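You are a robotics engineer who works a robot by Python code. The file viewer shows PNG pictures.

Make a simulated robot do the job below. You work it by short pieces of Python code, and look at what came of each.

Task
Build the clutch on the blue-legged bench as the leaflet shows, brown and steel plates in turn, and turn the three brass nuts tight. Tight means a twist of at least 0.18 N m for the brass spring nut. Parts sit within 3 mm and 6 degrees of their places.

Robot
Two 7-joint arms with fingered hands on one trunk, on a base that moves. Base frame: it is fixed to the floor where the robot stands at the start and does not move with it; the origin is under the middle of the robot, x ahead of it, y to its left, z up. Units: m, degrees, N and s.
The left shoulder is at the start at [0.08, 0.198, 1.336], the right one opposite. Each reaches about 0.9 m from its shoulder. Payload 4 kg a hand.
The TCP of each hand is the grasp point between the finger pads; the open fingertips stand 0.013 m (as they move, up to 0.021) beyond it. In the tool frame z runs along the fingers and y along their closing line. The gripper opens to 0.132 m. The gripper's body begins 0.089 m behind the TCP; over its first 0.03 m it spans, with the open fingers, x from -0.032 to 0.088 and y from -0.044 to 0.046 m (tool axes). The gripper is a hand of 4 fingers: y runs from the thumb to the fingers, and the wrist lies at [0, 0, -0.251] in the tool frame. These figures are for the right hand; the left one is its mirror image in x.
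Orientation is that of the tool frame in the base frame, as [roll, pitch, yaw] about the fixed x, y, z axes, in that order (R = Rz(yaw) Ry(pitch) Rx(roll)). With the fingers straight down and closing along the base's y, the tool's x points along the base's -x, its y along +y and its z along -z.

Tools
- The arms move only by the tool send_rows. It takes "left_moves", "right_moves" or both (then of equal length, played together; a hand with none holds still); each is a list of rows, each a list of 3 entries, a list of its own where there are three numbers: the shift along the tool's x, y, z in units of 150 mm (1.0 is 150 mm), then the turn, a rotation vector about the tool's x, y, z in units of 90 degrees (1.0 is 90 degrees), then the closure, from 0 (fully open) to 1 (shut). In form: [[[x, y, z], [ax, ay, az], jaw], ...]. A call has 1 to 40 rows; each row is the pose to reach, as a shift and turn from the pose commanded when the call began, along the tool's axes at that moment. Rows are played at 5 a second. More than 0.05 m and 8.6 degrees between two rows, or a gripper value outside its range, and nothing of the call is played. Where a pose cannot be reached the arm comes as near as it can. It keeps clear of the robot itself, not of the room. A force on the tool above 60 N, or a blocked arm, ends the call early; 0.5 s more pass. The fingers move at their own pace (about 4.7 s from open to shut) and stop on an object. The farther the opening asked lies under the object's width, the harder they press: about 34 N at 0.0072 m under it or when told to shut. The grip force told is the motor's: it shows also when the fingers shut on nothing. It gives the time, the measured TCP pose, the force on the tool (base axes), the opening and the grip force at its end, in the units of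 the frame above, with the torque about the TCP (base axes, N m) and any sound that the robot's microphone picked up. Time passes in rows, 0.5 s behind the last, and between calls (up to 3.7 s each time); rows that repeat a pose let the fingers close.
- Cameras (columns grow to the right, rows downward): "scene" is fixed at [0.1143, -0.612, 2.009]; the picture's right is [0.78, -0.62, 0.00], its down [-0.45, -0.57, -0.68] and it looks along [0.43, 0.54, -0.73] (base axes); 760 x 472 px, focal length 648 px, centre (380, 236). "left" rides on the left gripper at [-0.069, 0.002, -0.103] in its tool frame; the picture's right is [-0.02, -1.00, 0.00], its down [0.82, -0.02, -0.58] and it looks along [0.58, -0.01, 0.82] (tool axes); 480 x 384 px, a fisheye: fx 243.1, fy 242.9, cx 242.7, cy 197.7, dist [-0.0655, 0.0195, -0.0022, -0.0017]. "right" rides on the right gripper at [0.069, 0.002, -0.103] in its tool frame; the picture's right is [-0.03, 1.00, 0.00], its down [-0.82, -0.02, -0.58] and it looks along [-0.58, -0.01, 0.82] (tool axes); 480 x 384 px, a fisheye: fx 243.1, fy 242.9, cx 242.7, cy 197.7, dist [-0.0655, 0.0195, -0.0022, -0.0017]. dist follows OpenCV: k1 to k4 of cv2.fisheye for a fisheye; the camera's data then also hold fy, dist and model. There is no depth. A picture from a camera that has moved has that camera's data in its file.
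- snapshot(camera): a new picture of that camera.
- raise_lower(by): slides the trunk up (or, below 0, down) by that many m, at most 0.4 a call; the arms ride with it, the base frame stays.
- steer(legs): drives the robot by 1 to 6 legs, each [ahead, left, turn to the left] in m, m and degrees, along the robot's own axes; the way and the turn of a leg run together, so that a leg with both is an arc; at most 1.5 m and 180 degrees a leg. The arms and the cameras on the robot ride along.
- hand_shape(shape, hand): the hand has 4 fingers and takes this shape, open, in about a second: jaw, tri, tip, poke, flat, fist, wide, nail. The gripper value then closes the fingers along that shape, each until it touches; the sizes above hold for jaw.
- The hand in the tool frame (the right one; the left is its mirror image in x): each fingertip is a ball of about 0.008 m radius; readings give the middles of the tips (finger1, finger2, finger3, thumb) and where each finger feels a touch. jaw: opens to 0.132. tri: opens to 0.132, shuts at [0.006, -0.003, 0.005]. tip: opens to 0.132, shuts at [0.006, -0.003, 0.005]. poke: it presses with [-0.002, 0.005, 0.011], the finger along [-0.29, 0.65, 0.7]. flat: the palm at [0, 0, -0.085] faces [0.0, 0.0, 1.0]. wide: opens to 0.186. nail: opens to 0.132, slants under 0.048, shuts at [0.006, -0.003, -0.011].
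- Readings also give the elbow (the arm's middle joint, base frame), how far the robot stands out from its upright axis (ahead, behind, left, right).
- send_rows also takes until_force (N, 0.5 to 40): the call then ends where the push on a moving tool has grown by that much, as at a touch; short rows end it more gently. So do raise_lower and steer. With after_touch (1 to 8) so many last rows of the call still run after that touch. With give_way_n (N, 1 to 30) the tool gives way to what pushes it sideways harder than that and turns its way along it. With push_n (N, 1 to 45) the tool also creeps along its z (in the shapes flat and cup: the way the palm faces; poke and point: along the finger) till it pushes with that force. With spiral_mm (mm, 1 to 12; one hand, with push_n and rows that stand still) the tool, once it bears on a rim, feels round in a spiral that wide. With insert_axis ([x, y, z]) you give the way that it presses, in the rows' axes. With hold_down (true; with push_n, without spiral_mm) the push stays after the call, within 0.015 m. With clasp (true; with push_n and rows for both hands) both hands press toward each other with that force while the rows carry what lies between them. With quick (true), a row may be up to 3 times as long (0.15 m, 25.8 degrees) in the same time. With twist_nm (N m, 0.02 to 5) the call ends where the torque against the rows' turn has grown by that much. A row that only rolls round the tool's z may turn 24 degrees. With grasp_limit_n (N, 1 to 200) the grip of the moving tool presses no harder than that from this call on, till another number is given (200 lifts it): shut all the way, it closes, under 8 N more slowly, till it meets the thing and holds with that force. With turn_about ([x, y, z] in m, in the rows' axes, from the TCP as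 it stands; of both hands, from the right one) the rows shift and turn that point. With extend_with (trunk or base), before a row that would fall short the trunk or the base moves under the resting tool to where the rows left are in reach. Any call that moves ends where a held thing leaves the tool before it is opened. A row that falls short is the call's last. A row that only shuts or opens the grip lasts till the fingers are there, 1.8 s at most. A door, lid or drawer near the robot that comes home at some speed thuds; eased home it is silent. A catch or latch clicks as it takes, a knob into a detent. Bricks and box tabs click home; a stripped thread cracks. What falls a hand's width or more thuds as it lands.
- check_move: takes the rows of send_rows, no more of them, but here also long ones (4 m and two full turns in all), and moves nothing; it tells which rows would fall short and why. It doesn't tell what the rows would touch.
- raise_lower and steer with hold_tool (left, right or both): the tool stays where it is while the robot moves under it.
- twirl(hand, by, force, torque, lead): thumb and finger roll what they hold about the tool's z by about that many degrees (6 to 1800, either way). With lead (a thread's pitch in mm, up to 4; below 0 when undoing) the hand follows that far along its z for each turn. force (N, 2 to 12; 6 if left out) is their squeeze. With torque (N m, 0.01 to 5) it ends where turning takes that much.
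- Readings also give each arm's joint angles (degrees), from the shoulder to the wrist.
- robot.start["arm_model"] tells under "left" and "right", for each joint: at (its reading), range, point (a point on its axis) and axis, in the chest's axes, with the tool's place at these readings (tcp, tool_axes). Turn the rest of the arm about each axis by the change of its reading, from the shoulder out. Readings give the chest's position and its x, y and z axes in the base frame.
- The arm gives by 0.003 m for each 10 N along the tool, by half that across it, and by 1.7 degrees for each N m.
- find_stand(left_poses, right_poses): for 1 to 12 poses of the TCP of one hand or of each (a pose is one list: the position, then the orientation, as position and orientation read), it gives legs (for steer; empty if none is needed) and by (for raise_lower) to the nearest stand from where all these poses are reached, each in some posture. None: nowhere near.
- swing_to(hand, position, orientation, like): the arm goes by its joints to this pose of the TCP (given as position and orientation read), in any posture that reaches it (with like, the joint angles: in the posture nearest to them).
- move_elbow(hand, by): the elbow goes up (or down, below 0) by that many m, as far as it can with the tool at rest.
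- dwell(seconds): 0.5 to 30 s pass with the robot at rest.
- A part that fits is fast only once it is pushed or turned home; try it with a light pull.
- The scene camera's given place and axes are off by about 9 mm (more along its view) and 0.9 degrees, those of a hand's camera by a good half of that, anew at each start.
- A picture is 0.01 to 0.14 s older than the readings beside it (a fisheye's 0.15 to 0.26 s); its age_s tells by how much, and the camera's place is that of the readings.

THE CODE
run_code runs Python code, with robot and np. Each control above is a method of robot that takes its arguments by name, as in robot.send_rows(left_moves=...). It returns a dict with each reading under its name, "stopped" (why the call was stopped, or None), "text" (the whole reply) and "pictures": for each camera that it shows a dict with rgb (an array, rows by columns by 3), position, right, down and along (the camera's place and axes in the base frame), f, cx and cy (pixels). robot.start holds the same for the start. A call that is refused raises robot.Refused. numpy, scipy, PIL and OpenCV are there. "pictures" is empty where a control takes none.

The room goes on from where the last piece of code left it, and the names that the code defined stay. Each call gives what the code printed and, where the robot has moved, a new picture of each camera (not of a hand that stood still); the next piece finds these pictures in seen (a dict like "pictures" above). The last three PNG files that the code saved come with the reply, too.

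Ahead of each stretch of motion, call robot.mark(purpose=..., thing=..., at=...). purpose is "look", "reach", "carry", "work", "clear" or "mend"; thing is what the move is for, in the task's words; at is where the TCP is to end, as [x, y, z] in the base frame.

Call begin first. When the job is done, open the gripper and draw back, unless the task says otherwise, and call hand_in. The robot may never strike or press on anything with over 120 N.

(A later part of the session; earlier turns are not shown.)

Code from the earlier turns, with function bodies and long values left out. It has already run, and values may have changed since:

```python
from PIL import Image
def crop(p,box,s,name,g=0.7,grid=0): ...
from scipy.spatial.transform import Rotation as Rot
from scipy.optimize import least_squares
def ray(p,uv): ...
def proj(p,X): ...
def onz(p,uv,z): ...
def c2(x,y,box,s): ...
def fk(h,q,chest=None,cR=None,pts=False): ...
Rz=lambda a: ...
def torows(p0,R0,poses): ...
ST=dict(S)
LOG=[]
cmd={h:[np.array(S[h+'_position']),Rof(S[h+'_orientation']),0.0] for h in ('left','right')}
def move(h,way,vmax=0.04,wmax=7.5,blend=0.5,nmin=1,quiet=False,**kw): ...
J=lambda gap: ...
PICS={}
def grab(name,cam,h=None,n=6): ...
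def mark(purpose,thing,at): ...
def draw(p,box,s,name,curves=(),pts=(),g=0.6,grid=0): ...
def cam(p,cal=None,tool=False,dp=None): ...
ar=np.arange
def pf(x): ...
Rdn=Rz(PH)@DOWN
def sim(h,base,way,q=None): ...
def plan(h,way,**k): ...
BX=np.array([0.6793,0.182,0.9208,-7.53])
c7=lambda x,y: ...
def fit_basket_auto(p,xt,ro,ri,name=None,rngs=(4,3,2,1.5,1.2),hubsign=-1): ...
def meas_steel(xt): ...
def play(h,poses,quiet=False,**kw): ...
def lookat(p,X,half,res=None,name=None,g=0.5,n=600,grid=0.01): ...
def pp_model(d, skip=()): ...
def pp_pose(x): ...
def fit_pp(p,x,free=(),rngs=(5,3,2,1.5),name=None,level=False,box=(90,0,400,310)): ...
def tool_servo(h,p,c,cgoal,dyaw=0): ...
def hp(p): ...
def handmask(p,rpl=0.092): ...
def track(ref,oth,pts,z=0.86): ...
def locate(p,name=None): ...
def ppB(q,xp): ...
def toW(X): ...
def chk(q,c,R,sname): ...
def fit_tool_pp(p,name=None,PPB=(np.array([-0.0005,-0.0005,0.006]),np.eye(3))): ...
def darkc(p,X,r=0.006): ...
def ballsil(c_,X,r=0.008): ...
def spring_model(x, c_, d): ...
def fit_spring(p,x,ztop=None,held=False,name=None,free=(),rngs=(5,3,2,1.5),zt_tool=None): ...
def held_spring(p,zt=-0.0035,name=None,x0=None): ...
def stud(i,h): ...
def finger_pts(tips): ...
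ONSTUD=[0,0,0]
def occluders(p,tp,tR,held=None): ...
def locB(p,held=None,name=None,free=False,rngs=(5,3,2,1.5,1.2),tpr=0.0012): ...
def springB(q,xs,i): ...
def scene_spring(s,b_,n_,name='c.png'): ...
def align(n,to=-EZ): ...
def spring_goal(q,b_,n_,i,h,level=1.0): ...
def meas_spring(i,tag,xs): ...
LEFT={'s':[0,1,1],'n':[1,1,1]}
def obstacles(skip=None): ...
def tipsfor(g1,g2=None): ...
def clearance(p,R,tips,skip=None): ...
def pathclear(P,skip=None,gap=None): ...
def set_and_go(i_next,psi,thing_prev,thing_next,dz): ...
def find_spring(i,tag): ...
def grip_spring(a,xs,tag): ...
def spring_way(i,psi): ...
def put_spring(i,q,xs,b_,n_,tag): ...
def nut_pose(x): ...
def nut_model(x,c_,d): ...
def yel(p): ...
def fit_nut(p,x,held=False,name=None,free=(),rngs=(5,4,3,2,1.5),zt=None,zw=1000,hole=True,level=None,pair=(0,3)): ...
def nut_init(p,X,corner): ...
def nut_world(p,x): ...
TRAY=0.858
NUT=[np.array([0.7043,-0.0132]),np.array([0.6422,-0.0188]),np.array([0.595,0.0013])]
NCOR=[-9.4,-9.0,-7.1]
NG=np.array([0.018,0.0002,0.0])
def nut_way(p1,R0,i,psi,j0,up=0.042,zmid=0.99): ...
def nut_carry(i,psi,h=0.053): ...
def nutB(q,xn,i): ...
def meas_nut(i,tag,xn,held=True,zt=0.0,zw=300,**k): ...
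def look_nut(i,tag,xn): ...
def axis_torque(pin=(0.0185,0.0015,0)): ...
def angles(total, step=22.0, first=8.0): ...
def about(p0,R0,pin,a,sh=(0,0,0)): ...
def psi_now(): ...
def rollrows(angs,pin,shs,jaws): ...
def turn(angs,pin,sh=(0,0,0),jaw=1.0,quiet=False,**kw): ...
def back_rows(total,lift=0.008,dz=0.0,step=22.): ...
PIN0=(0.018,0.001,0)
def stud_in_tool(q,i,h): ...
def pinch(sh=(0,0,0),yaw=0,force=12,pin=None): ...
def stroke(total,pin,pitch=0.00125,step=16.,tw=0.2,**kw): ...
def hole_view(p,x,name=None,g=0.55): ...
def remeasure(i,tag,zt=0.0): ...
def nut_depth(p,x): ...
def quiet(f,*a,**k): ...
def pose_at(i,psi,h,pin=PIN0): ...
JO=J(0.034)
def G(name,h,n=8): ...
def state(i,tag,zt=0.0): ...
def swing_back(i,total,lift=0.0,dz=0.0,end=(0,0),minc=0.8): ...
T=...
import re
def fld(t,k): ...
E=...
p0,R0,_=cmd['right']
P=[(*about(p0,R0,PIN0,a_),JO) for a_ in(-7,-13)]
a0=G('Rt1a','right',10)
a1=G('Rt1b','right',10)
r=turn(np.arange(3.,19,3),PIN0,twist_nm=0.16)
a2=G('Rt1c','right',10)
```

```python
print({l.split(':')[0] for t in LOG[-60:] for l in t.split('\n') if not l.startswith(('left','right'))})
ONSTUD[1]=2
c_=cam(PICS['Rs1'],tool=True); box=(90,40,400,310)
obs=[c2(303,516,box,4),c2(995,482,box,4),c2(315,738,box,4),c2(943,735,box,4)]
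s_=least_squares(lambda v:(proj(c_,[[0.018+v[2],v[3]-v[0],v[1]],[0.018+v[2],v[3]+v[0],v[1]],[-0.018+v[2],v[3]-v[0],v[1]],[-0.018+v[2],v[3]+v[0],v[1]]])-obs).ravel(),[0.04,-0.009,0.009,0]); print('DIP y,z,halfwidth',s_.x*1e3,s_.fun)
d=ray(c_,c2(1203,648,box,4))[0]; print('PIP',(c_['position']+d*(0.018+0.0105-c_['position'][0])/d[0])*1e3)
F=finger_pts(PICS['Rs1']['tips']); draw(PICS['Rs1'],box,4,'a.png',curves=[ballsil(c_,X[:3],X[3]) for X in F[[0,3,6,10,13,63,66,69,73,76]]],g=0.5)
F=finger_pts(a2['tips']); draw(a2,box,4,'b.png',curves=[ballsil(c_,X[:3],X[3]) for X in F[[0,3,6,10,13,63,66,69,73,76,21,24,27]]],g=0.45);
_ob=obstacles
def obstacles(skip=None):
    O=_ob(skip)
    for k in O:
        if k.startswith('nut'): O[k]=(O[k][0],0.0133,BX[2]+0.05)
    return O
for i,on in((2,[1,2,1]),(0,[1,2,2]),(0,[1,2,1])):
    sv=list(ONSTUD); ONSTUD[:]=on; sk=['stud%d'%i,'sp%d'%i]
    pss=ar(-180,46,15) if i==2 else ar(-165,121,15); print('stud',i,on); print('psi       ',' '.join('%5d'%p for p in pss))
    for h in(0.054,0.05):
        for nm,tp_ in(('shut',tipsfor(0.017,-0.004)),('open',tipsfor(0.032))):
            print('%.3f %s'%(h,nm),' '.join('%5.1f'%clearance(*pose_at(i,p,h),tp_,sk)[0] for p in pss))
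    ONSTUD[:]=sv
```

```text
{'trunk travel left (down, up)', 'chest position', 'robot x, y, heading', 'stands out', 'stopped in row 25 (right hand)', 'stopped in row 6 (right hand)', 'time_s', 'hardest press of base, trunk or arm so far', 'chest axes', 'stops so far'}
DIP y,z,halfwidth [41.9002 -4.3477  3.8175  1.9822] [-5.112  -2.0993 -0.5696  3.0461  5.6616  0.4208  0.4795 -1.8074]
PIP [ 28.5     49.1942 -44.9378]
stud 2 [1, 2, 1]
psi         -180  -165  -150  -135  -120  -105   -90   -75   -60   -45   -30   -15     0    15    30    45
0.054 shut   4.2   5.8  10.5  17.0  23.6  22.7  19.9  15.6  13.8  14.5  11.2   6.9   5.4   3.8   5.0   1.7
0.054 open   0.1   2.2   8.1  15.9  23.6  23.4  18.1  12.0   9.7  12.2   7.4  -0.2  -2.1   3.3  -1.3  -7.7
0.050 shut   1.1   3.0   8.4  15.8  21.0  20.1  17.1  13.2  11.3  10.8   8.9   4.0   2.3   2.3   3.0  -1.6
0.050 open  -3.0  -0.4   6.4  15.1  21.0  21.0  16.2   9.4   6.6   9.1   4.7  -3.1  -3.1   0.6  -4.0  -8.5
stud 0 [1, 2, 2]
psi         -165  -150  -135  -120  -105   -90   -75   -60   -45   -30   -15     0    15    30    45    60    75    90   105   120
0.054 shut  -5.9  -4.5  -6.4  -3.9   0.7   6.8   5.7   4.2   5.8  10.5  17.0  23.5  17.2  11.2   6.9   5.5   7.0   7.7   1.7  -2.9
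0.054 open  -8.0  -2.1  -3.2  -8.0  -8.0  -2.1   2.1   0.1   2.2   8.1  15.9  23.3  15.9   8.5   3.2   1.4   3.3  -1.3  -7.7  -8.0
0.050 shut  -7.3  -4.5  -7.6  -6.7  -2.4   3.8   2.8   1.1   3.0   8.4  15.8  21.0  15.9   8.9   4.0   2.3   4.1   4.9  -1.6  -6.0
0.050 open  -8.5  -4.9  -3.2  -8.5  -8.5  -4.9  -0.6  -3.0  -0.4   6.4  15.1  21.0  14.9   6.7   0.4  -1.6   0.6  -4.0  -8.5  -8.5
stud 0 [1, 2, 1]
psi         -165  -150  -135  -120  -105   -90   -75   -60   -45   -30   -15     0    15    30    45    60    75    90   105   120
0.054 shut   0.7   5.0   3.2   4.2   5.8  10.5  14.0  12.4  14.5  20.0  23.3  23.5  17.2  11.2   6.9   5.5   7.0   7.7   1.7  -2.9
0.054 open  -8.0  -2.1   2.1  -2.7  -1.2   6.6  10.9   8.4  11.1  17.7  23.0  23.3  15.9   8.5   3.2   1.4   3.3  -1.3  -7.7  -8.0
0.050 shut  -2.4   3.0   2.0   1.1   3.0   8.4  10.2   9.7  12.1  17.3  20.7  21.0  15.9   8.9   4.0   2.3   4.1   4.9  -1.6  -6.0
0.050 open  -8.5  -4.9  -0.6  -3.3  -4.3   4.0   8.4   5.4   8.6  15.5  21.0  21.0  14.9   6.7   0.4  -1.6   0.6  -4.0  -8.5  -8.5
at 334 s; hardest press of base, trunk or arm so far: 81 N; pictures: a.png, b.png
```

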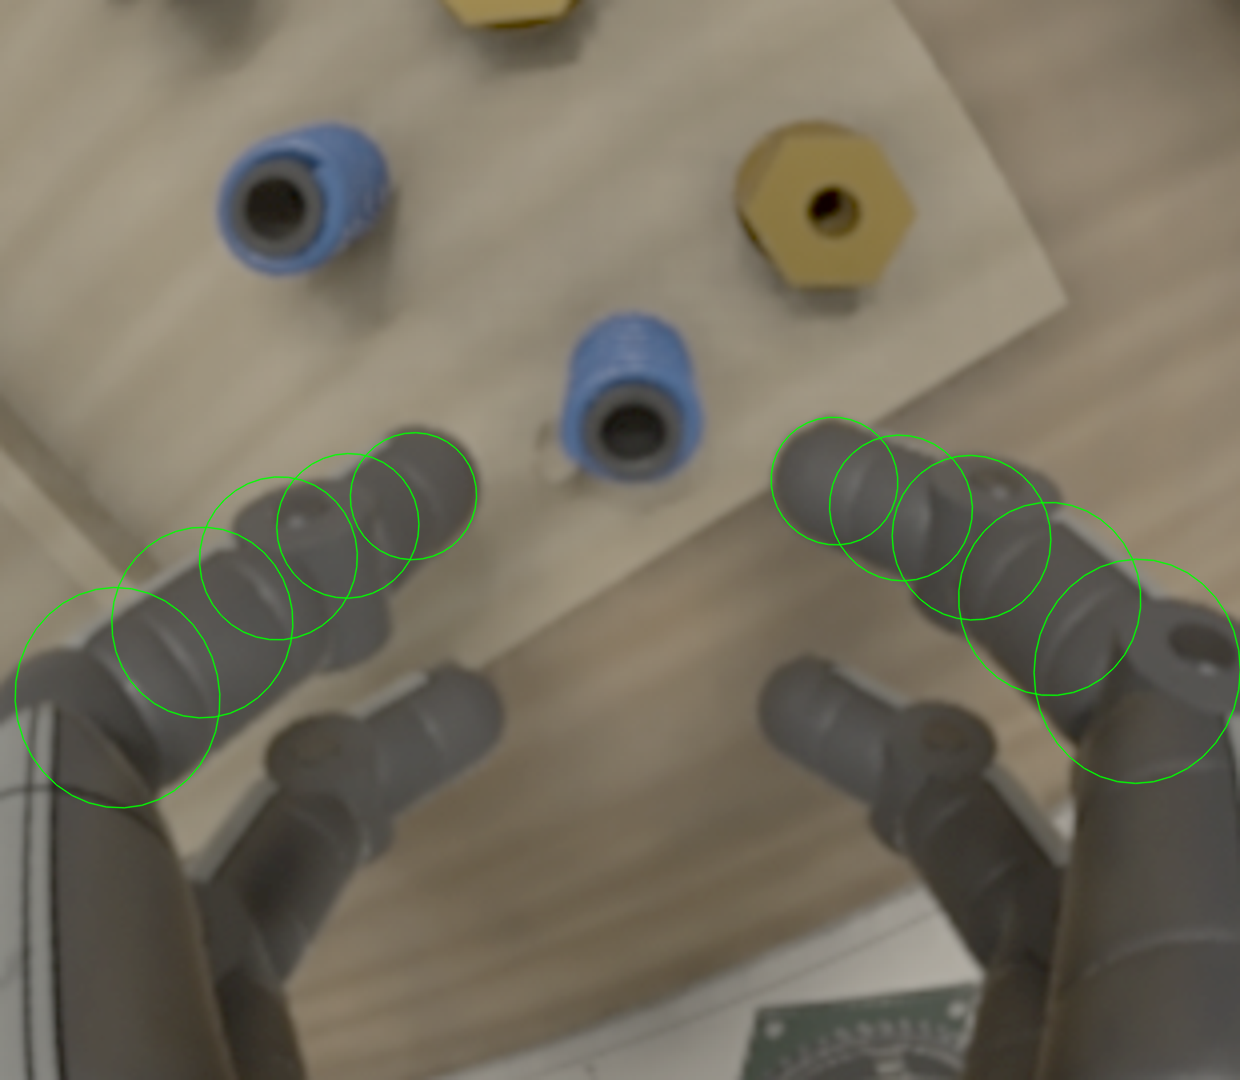

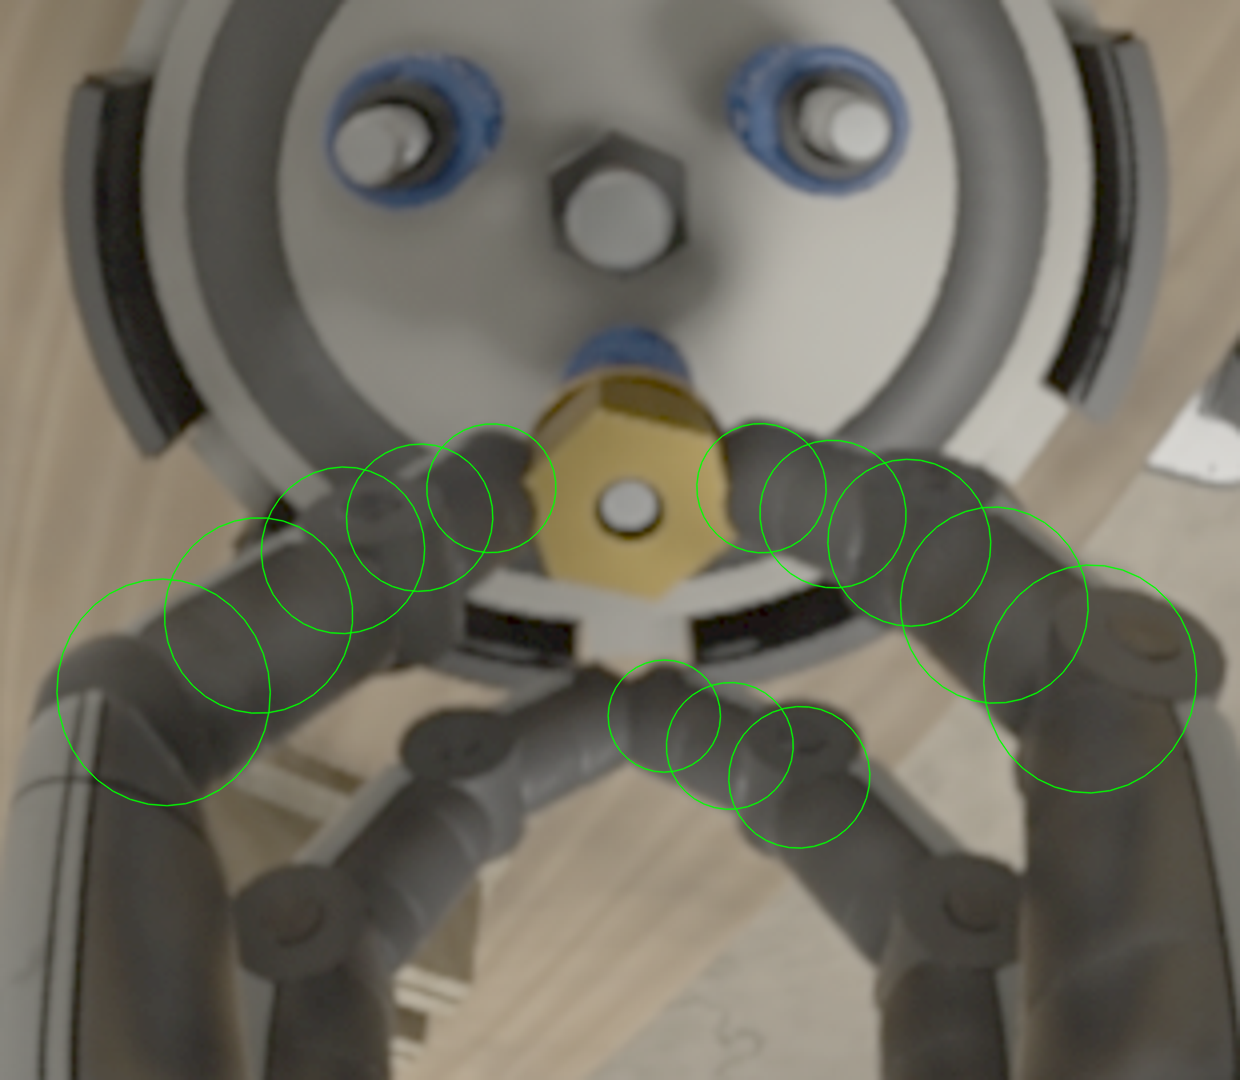

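```python
def family(pos,R,zc,q0):
    ch=np.array([0.0943,0.1002,zc]); cR=Rz(11.8); out=[]
    for j4 in(2,15,30,45,60):
        def f(v):
            q_=np.r_[v[:3],j4,v[3:]]; p,Rt=fk('right',q_,ch,cR); return np.r_[(p-pos)*1000,Rot.from_matrix(Rt@R.T).as_rotvec()*300]
        s=least_squares(f,np.delete(q0,3)); q0=np.r_[s.x[:3],j4,s.x[3:]]; out.append('%s%s'%(q0.round(0).astype(int).tolist(),'' if s.cost<0.1 else '!'))
    return ' '.join(out)
for zc in(1.314,1.38):
    for i,ps in((2,-32),(2,-152),(0,80),(0,-40)):
        print(zc,i,ps,family(*pose_at(i,ps,0.052),zc,np.array([-15,20,70,5,45,-125,-ps-10.])))
ONSTUD[:]=[1,2,2]
pss=[-84,-80,-76,-44,-40,-36,36,40,44,74,77,80,83,86]; print('psi       ',' '.join('%5d'%p for p in pss))
for h in(0.054,0.052,0.0505):
    for g in(0.016,0.028,0.031): print('%.4f %.3f'%(h,g),' '.join('%5.1f'%clearance(*pose_at(0,p,h,(0.018,0,0)),tipsfor(max(g,0.018),g),['stud0','sp0'])[0] for p in pss))
ONSTUD[:]=[1,2,1]
```

```text
1.314 2 -32 [-14, 16, 82, 2, 43, -123, 18] [-14, 14, 75, 15, 48, -131, 23] [-14, 15, 65, 30, 55, -141, 30] [-14, 18, 52, 45, 64, -153, 39] [-14, 24, 36, 60, 81, -171, 56]
1.314 2 -152 [-16, 7, 90, 2, 43, -124, 141] [-16, 6, 84, 15, 48, -132, 146] [-16, 7, 73, 30, 56, -142, 153] [-16, 10, 61, 45, 66, -155, 163] [-16, 15, 45, 60, 90, -180, 187]!
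1.314 0 80 [-17, 37, 57, 2, 40, -118, -94] [-17, 35, 51, 15, 45, -126, -90] [-17, 36, 41, 30, 50, -135, -84] [-17, 39, 26, 45, 57, -144, -77] [-17, 47, 8, 60, 64, -152, -71]
1.314 0 -40 [-14, 33, 62, 2, 41, -119, 23] [-14, 31, 55, 15, 45, -127, 28] [-14, 32, 45, 30, 51, -136, 34] [-14, 36, 31, 45, 58, -146, 41] [-14, 43, 13, 60, 66, -155, 49]
1.38 2 -32 [-14, 14, 76, 2, 36, -112, 11] [-14, 12, 69, 15, 40, -119, 15] [-14, 13, 59, 30, 45, -127, 20] [-14, 16, 46, 45, 51, -136, 26] [-14, 22, 29, 60, 58, -145, 33]
1.38 2 -152 [-16, 5, 85, 2, 37, -112, 134] [-16, 4, 78, 15, 41, -119, 138] [-16, 4, 68, 30, 46, -128, 143] [-16, 8, 55, 45, 52, -137, 149] [-16, 13, 39, 60, 59, -147, 157]
1.38 0 80 [-17, 36, 50, 2, 34, -107, -100] [-17, 34, 44, 15, 38, -114, -97] [-17, 35, 34, 30, 42, -122, -92] [-17, 39, 19, 45, 46, -129, -88] [-17, 47, -2, 60, 50, -134, -84]
1.38 0 -40 [-14, 32, 55, 2, 35, -108, 17] [-14, 30, 49, 15, 38, -115, 21] [-14, 31, 38, 30, 43, -123, 25] [-14, 35, 24, 45, 47, -131, 30] [-14, 43, 4, 60, 51, -137, 34]
psi          -84   -80   -76   -44   -40   -36    36    40    44    74    77    80    83    86
0.0540 0.016   5.8   7.2   6.3   6.4   7.4   8.6   8.4   7.2   6.3   6.0   6.6   7.4   6.1   4.4
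0.0540 0.028   3.0   5.0   3.9   4.0   5.2   6.6   6.4   5.0   3.9   3.5   4.3   5.2   3.2   1.5
0.0540 0.031   2.3   4.3   3.1   3.3   4.5   6.0   5.8   4.3   3.1   2.7   3.5   4.5   2.6   0.7
0.0520 0.016   4.5   5.9   4.9   5.0   6.1   7.3   7.2   5.9   4.9   4.5   5.2   6.1   4.7   2.9
0.0520 0.028   1.7   3.7   2.5   2.7   3.9   5.4   5.2   3.7   2.5   2.1   2.9   3.9   2.0   0.1
0.0520 0.031   0.9   3.1   1.8   2.0   3.3   4.9   4.7   3.1   1.8   1.4   2.3   3.3   1.2  -0.6
0.0505 0.016   3.4   4.9   3.7   3.9   5.0   6.4   6.2   4.9   3.7   3.4   4.1   5.0   3.6   1.9
0.0505 0.028   0.7   2.8   1.4   1.6   3.0   4.6   4.4   2.8   1.4   1.0   1.9   3.0   1.0  -0.9
0.0505 0.031   0.1   2.1   0.8   0.9   2.3   4.0   3.8   2.1   0.8   0.4   1.3   2.3   0.4  -1.7
at 334 s; hardest press of base, trunk or arm so far: 81 N; pictures: none, as the robot has not moved
```

```python
PEG=[v[:2] for v in onz(cam(PICS['Rn1']),[[283,46],[369,104],[419,151]],0.868)]; print(PEG)
_ob2=obstacles
def obstacles(skip=None):
    O=_ob2(skip); O['peg2']=(PEG[2],0.004,TRAY+0.012); return O
p0,R0,_=cmd['right']; j=J(0.034)
P,pg,way=nut_way(p0,R0,2,120.1,j,up=0.025,zmid=0.985); print(len(P),pathclear(P,['nut1']),clearance(pg,P[-1][1],tipsfor(0.034),['n2','tray'])); sim('right',(0.0943,0.1002,11.8,-0.021),[(w[0],w[1]) for w in way])
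print([clearance(p_,R_,tipsfor(0.034)) for p_,R_,_ in P[:6]])
ck=robot.check_move(right_moves=torows(p0,R0,P))['text']; print(ck)
```

```text
[array([ 0.7063, -0.0743]), array([ 0.6461, -0.0662]), array([ 0.5875, -0.0583])]
12 (np.float64(10.0), 'stud2') (np.float64(15.3), 'n1')
    [ -22.   25.   61.   22.   53. -139. -114.] 0.0 [0.4122 0.057  1.1872]
    [ -14.   -3.   83.   32.   60. -147. -117.] 0.0 [ 0.3585 -0.0069  1.1543]
    [  -4.  -24.   84.   51.   58. -145. -129.] 0.0 [ 0.3022 -0.0517  1.1083]
    [  -2.  -24.   77.   55.   53. -139. -136.] 0.0 [ 0.2964 -0.056   1.0881]
[(np.float64(2.3), 'nut1'), (np.float64(5.2), 'nut1'), (np.float64(8.2), 'nut1'), (np.float64(6.4), 'nut1'), (np.float64(10.4), 'stud2'), (np.float64(13.0), 'stud2')]
every row is in reach
right fingertips at the last pose, as now bent (base frame): [[0.58, -0.003, 0.892], [0.577, 0.034, 0.894], [0.586, 0.038, 0.894], [0.61, 0.009, 0.893]]
at 334 s; hardest press of base, trunk or arm so far: 81 N; pictures: scene
```

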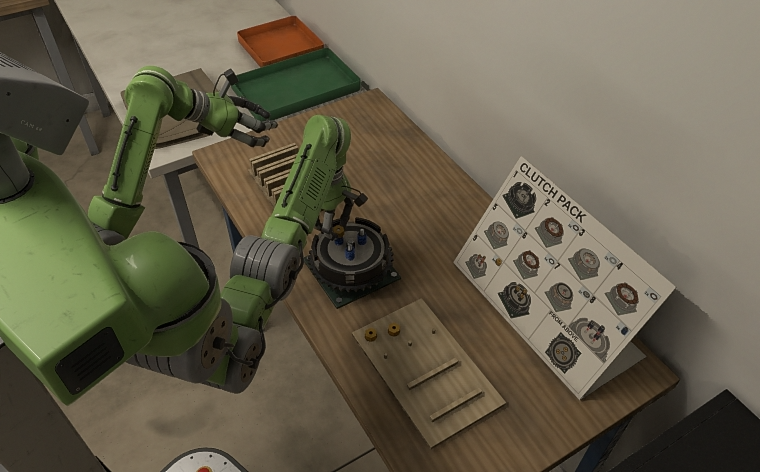

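```python
mark('clear','first brass nut',p0+[0,0,0.025])
play('right',[(p0,R0,j)],quiet=True); G('Rt1d','right',12)
thing='second brass nut'; mark('reach',thing,pg)
r=play('right',P)
a=G('Rm1','right',12); xn=nut_init(a,np.r_[NUT[2],0.873],NCOR[2]); xn=fit_nut(a,xn,zt=xn[2],name='a.png'); print(nut_world(a,xn),a['dread'])
s=grab('sm1','scene','right',12); crop(s,(300,190,410,300),9,'c.png',0.55); draw(PICS['Rt1d'],(195,110,300,205),6,'b.png',g=0.6);
```

```text
time_s: 339.6
right_position: [0.5881, 0.0198, 0.8974]
right_orientation: [-179.9, 0.1, -67.8]
right_ft_force: [-0.7, 0.6, -0.3]
right_ft_torque: [0.0, 0.0, -0.03]
right_finger_gap: 0.0364
right_gripper_force: 0.1
right_fingertips: [[0.0183, 0.0255, 0.0048], [-0.0186, 0.0263, 0.0049], [-0.018, -0.026, 0.0055], [0.0178, -0.0261, 0.0044]]
right_joint angles: [-2.6, -24.7, 78.4, 53.9, 52.2, -137.5, -135.6]
right joints allow a turn about the tool's z of: [310.0, -50.0]
chest position: [0.0938, 0.0994, 1.3146]
hardest press of base, trunk or arm so far: 81 N
stops so far: 2
stopped None err mm [-0.0945  1.8349 -0.6   ] deg [ 0.1307 -0.0541 -0.6501]
nut top in tool [19.463   7.2173 25.2889] rot [-0.0264  0.1675  2.8371] {} rms 0.50 {'hole': 11, 'in': 7}
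(array([0.5908, 0.0001, 0.8732]), np.float64(-5.02551905023779)) (array([2.0827, 0.9704, 1.1071]), array([ 0.0385,  0.0932, -0.0624]))
at 340 s; hardest press of base, trunk or arm so far: 81 N; pictures: scene, right, a.png, c.png, b.png
```

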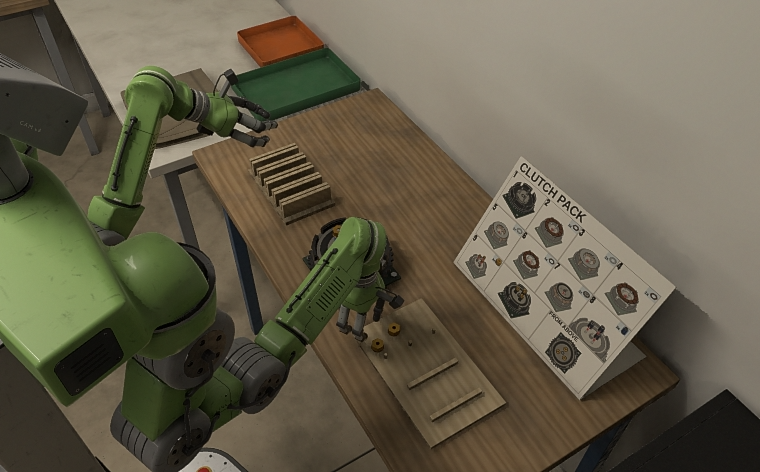

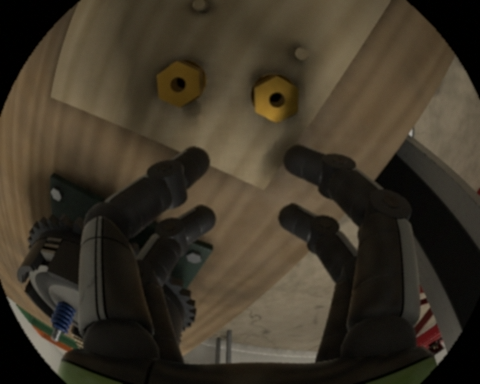

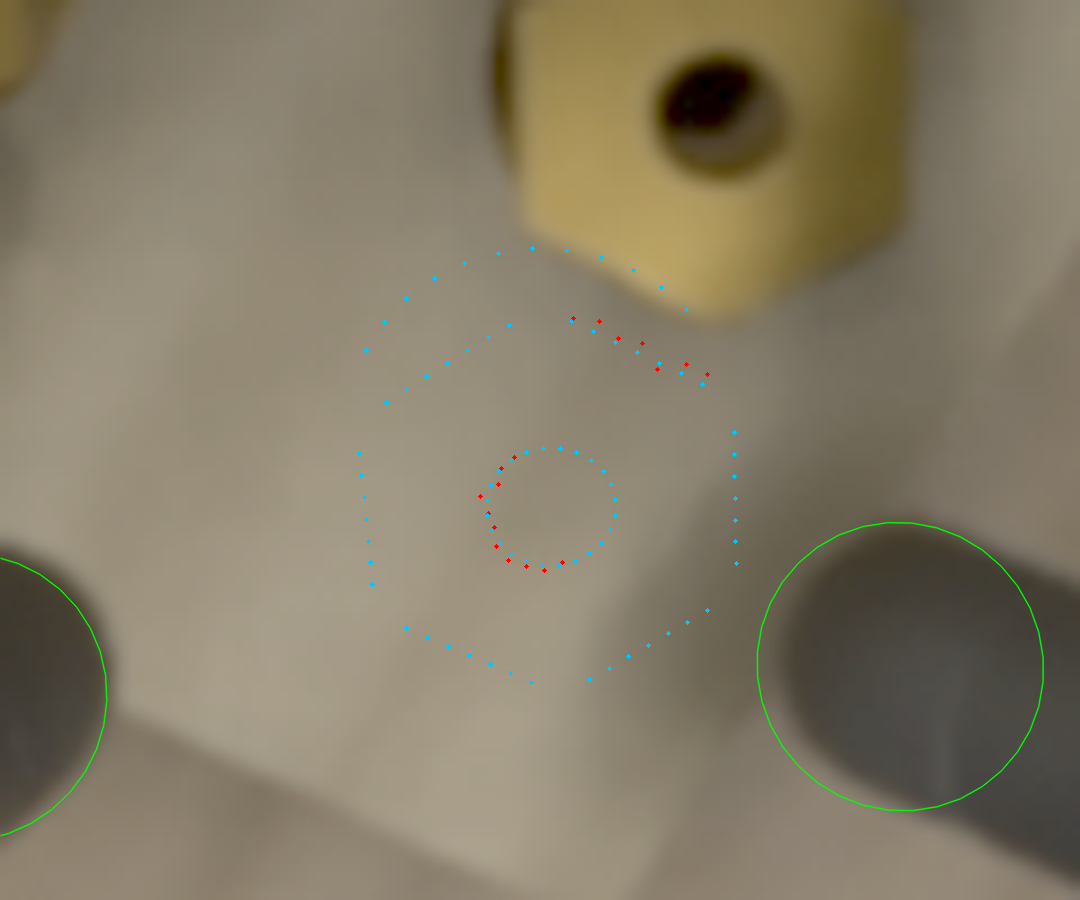

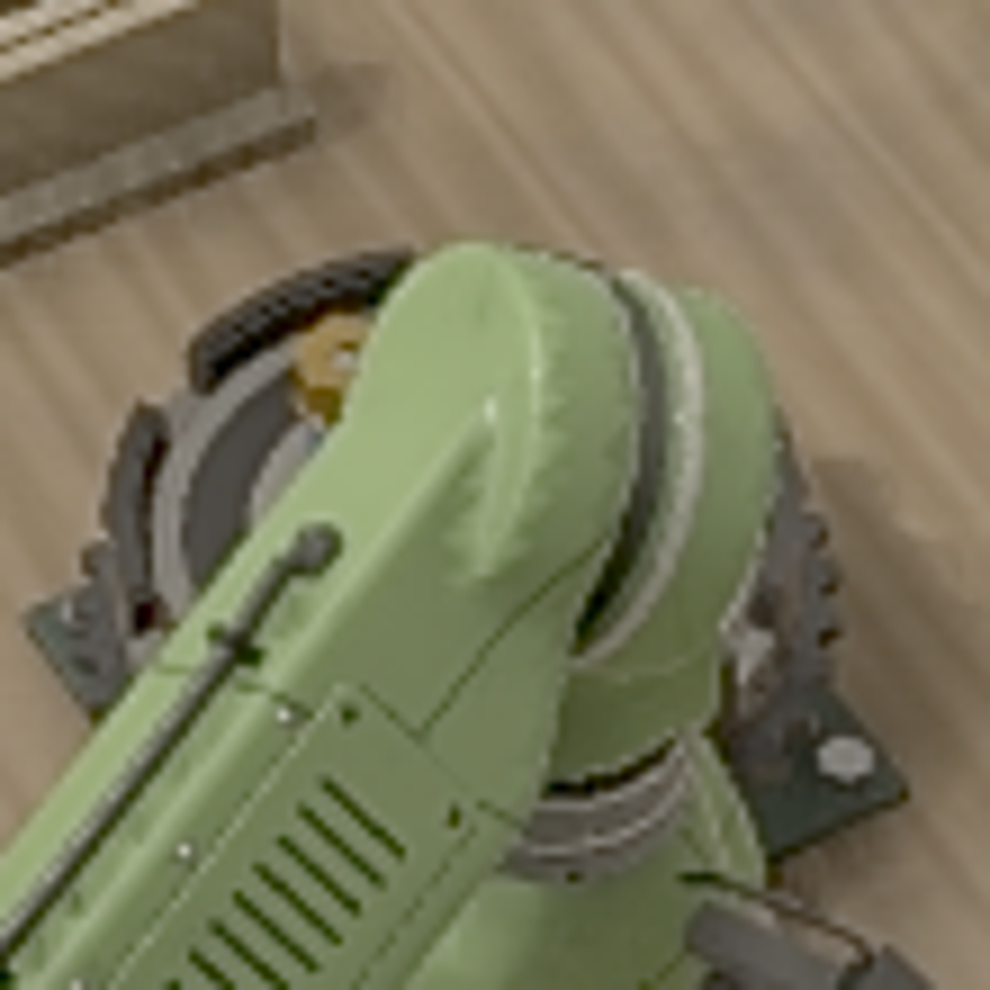

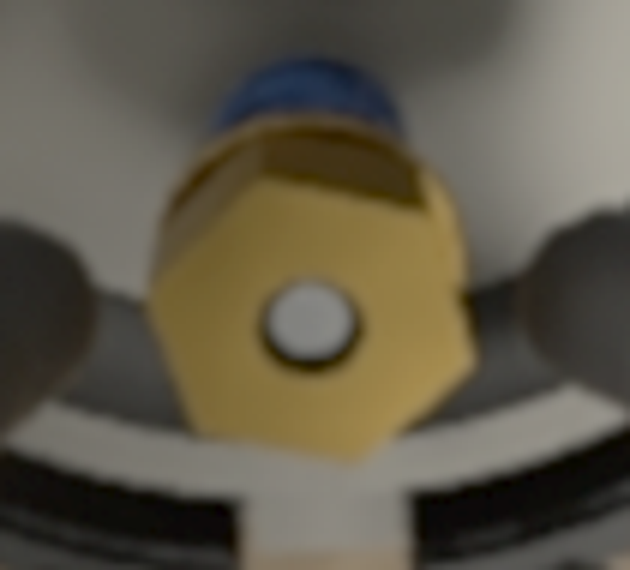

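```python
print(LOG[-1][-400:])
def find_nut(a,uv,cor,name='a.png'):
    X=onz(cam(a),uv,0.873)[0]; x=nut_init(a,X,cor); x=fit_nut(a,x,zt=x[2],name=name); print(nut_world(a,x)); return x
x1=find_nut(a,(177,84),NCOR[1],'b.png'); xn=find_nut(a,(276,100),NCOR[2])
w,NCOR[2]=nut_world(a,xn); NUT[2]=w[:2]
print(onz(cam(a),[[299,54],[199,5]],0.868))
for ps in(60,120,180):
    Rs=Rz(ps+NCOR[2]+7.25)@Rdn; pg=np.r_[NUT[2],0.873]-Rs@NG; print(ps,[clearance(pg,Rs,tipsfor(max(g,0.02),g),['n2','tray']) for g in(0.034,0.03,0.016,0)])
crop(s,(340,290,460,380),9,'c.png',0.6)
```

```text
1.0916]
right joints allow a turn about the tool's z of: [310.0, -50.0]
trunk travel left (down, up): [-0.724, 0.116]
robot x, y, heading: [0.0916, 0.0947, 11.8]
stands out: [0.599, 0.275, 0.297, 0.275]
chest position: [0.0938, 0.0994, 1.3146]
chest axes: [[0.9785, 0.2064, -0.0017], [-0.2064, 0.9785, -0.0001], [0.0017, 0.0004, 1.0]]
hardest press of base, trunk or arm so far: 81 N
stops so far: 2
nut top in tool [ 56.1397 -34.5757  24.8638] rot [-0.0316  0.1656 -0.6705] {} rms 0.21 {'bot': 12, 'hole': 24, 'in': 14, 'sil': 21}
(array([ 0.6433, -0.0181,  0.8735]), np.float64(-8.533153734185731))
nut top in tool [44.7974 17.2205 25.1274] rot [-0.0279  0.1671  0.1886] {} rms 0.18 {'hole': 24, 'in': 21, 'sil': 21}
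(array([ 0.5911, -0.0271,  0.8732]), np.float64(-7.673979799616973))
[[ 0.5891 -0.0561  0.868 ]
 [ 0.6484 -0.0648  0.868 ]]
60 [(np.float64(-8.5), 'n1'), (np.float64(-8.5), 'n1'), (np.float64(-7.8), 'n1'), (np.float64(-4.6), 'n1')]
120 [(np.float64(-1.7), 'n1'), (np.float64(-0.8), 'n1'), (np.float64(1.5), 'n1'), (np.float64(1.5), 'n1')]
180 [(np.float64(-7.8), 'peg2'), (np.float64(-6.0), 'peg2'), (np.float64(-3.4), 'peg2'), (np.float64(-3.4), 'peg2')]
at 340 s; hardest press of base, trunk or arm so far: 81 N; pictures: b.png, a.png, c.png
```

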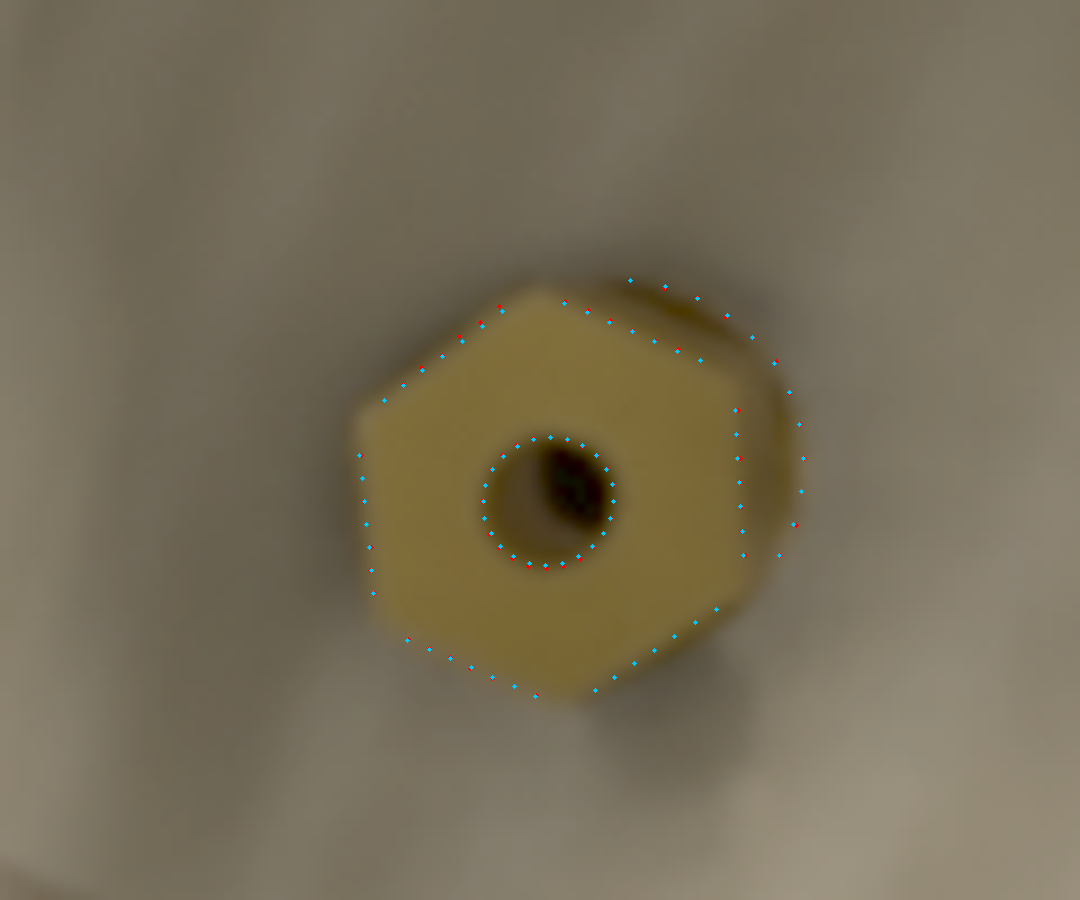

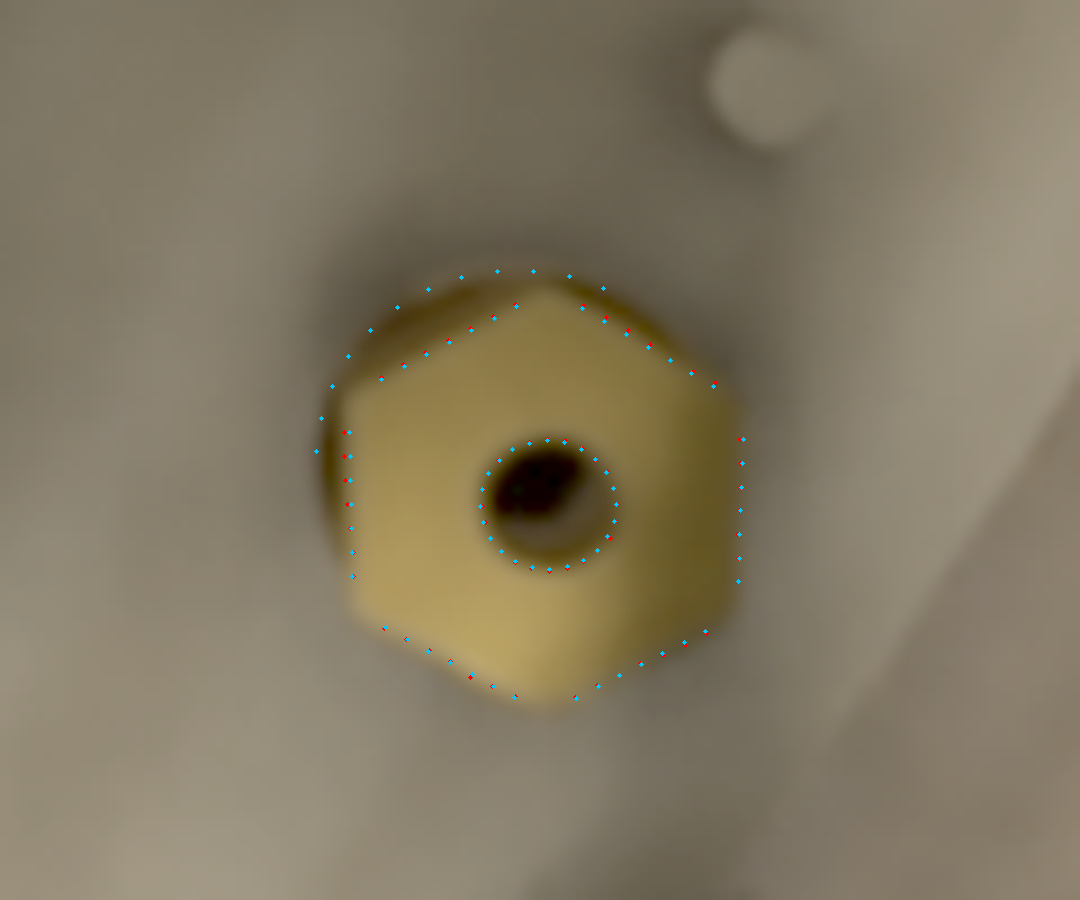

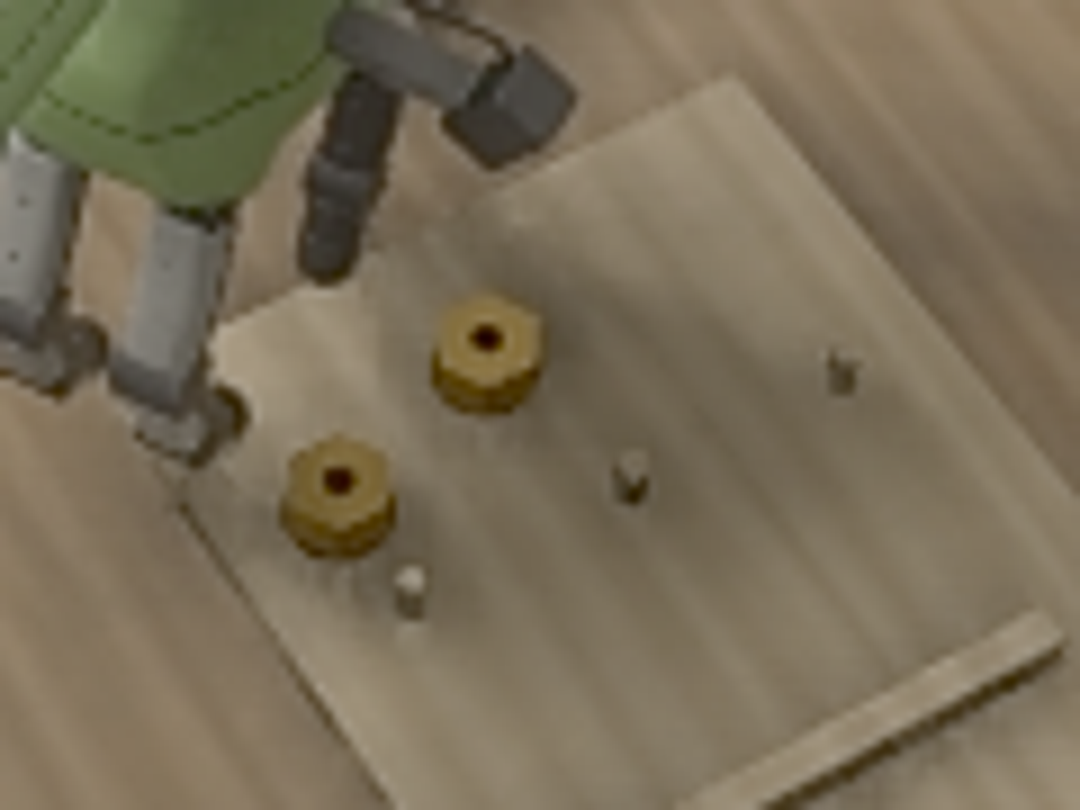

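```python
def grip_nut(a,xn,tag,gap=0.030):
    pt,Rt=tool_servo('right',a,xn[:3],NG+[0,0,0.0008],-np.degrees(xn[5])*0.5); mark('reach',thing,pt)
    move('right',[(pt,Rt,J(gap))],vmax=0.01,blend=0.3,quiet=True)
    a=G('R'+tag,'right',12); xn=fit_nut(a,np.r_[NG,0,0,0],zt=0.0008,zw=300,name='a.png'); print(nut_world(a,xn),ST.get('right_touch'),ST['right_ft_force'],ST['right_joint angles'])
    return a,xn
pt,Rt=tool_servo('right',a,xn[:3],NG+[0,0,0.018]); mark('reach',thing,pt-[0,0,0.018])
r=move('right',[(pt,Rt,J(0.030))],vmax=0.015,blend=0.3,quiet=True)
a=G('Rm2','right',12); xn=find_nut(a,proj(cam(a),np.r_[NUT[2],0.873])[0],NCOR[2])
if np.linalg.norm(xn[:2]-NG[:2])<0.004: a,xn=grip_nut(a,xn,'m3')
```

```text
nut top in tool [19.8948  1.3619 15.4384] rot [ 0.0454  0.2638 -2.7163] {} rms 0.38 {'bot': 12, 'hole': 24, 'in': 14, 'sil': 21}
(array([ 0.5896, -0.0292,  0.8736]), np.float64(-10.570505431410538))
nut top in tool [16.8162  0.6056  2.1791] rot [-0.0367  0.3018  0.5102] {} rms 0.42 {'bot': 12, 'hole': 24, 'in': 14, 'sil': 25}
(array([ 0.59  , -0.0298,  0.8744]), np.float64(-8.13226595589964)) [[0.0173, 0.0119, 0.0056], None, None, [0.0192, -0.0121, 0.0054]] [0.1, 0.1, -0.9] [2.1, -26.6, 75.0, 57.5, 50.1, -134.4, -141.7]
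at 342 s; hardest press of base, trunk or arm so far: 81 N; pictures: scene, right, a.png
```

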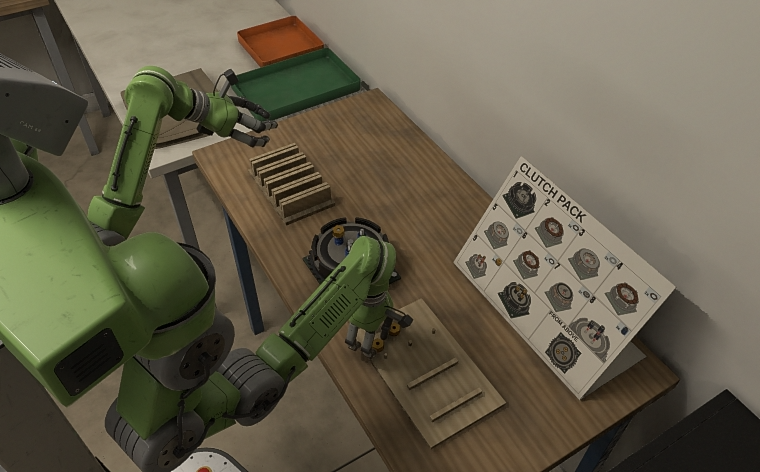

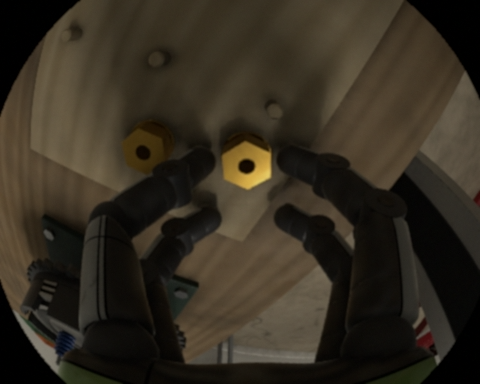

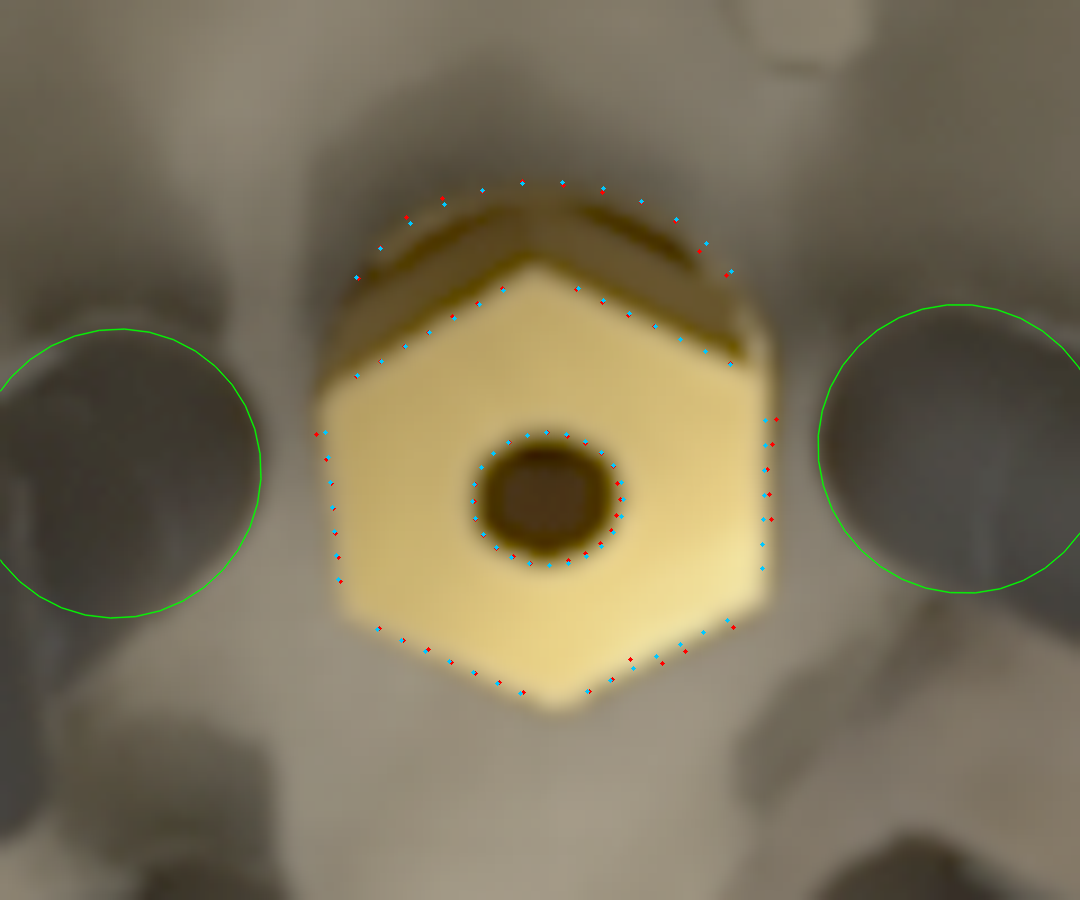

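```python
print(a['tp'])
pt,Rt=tool_servo('right',a,xn[:3],[0.018,0.0004,-0.0002])
r=play('right',[(pt,Rt,J(0.030)),(pt,Rt,J(0.030)),(pt,Rt,1.0)][1:],grasp_limit_n=10)
a=G('Rm4','right',12); xn=fit_nut(a,np.r_[NG,0,0,0],zt=0.0,zw=300,held=True,name='a.png'); print(nut_world(a,xn),a['tp'])
LEFT['n'][2]=0
way=nut_carry(2,28); way[1][0][2]=0.985; sim('right',(0.0944,0.0998,11.8,-0.021),[(w[0],w[1]) for w in way]); P=plan('right',way,vmax=0.03,blend=0.7,wmax=8.2); print(len(P),robot.check_move(right_moves=torows(*cmd['right'][:2],P))['text'])
for p_,R_,_ in P: print(p_+R_@np.array([0.018,0,0.014]),clearance(p_,R_,tipsfor(0.02,0)))
```

```text
[ 0.5844 -0.014   0.8767]
time_s: 343.8
right_position: [0.5834, -0.0119, 0.8738]
right_orientation: [179.9, 0.2, -68.4]
right_ft_force: [-0.1, 0.3, -1.0]
right_ft_torque: [0.02, -0.02, -0.01]
right_finger_gap: 0.0128
right_gripper_force: 9.7
right_fingertips: [[0.0183, 0.0171, 0.0052], [-0.0181, 0.0057, 0.0044], [-0.0177, -0.0055, 0.0037], [0.0178, -0.0171, 0.0047]]
right_touch: [[0.0182, 0.0103, 0.0055], -, -, [0.0187, -0.0125, 0.0043]]
right_joint angles: [2.0, -26.9, 74.8, 57.8, 49.9, -134.1, -141.8]
right joints allow a turn about the tool's z of: [320.0, -50.0]
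chest position: [0.0937, 0.0993, 1.3146]
hardest press of base, trunk or arm so far: 81 N
stops so far: 2
stopped None err mm [ 1.0473  2.4533 -0.0551] deg [0.1493 0.1665 0.1083]
nut top in tool [18.5935  0.1513 -0.2158] rot [0.417  0.1007 2.3622] {} rms 0.38 {'bot': 11, 'hole': 24, 'in': 14, 'sil': 16}
(array([ 0.5911, -0.0295,  0.8759]), np.float64(-6.2322586872076045)) [ 0.5845 -0.0121  0.8757]
    [   2.  -29.   85.   55.   56. -143. -136.] 0.0 [ 0.2881 -0.0648  1.1028]
    [  -8.   -9.   94.   24.   54. -140.  -73.] 0.0 [ 0.3483 -0.028   1.1703]
    [ -15.   18.   78.    8.   48. -132.  -36.] 0.0 [0.4048 0.0176 1.2083]
    [ -16.   19.   75.    9.   47. -130.  -36.] 0.0 [0.4071 0.0237 1.2057]
17 every row is in reach
right fingertips at the last pose, as now bent (base frame): [[0.656, 0.175, 0.984], [0.693, 0.178, 0.986], [0.697, 0.167, 0.986], [0.668, 0.144, 0.984]]
[ 0.5889 -0.0311  0.8648] (np.float64(7.2), 'n1')
[ 0.589  -0.031   0.8791] (np.float64(18.0), 'n1')
[ 0.5902 -0.0279  0.8979] (np.float64(31.7), 'n1')
[ 0.5928 -0.0208  0.9147] (np.float64(45.3), 'n1')
[ 0.5968 -0.0097  0.9252] (np.float64(54.5), 'n1')
[0.6012 0.0028 0.9339] (np.float64(59.2), 'basket')
[0.6055 0.0157 0.9426] (np.float64(51.2), 'basket')
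[0.6099 0.0289 0.9513] (np.float64(42.1), 'basket')
[0.6144 0.0424 0.9599] (np.float64(36.5), 'basket')
[0.6199 0.0571 0.9671] (np.float64(34.0), 'basket')
[0.6266 0.0733 0.9723] (np.float64(36.5), 'basket')
[0.6346 0.091  0.9755] (np.float64(28.2), 'stud2')
[0.6432 0.1093 0.9781] (np.float64(18.4), 'stud2')
[0.6516 0.128  0.9799] (np.float64(18.1), 'stud2')
[0.6576 0.1443 0.979 ] (np.float64(13.4), 'stud2')
[0.6606 0.1544 0.9772] (np.float64(13.3), 'stud2')
[0.661  0.1582 0.9753] (np.float64(13.1), 'stud0')
at 344 s; hardest press of base, trunk or arm so far: 81 N; pictures: scene, right, a.png
```

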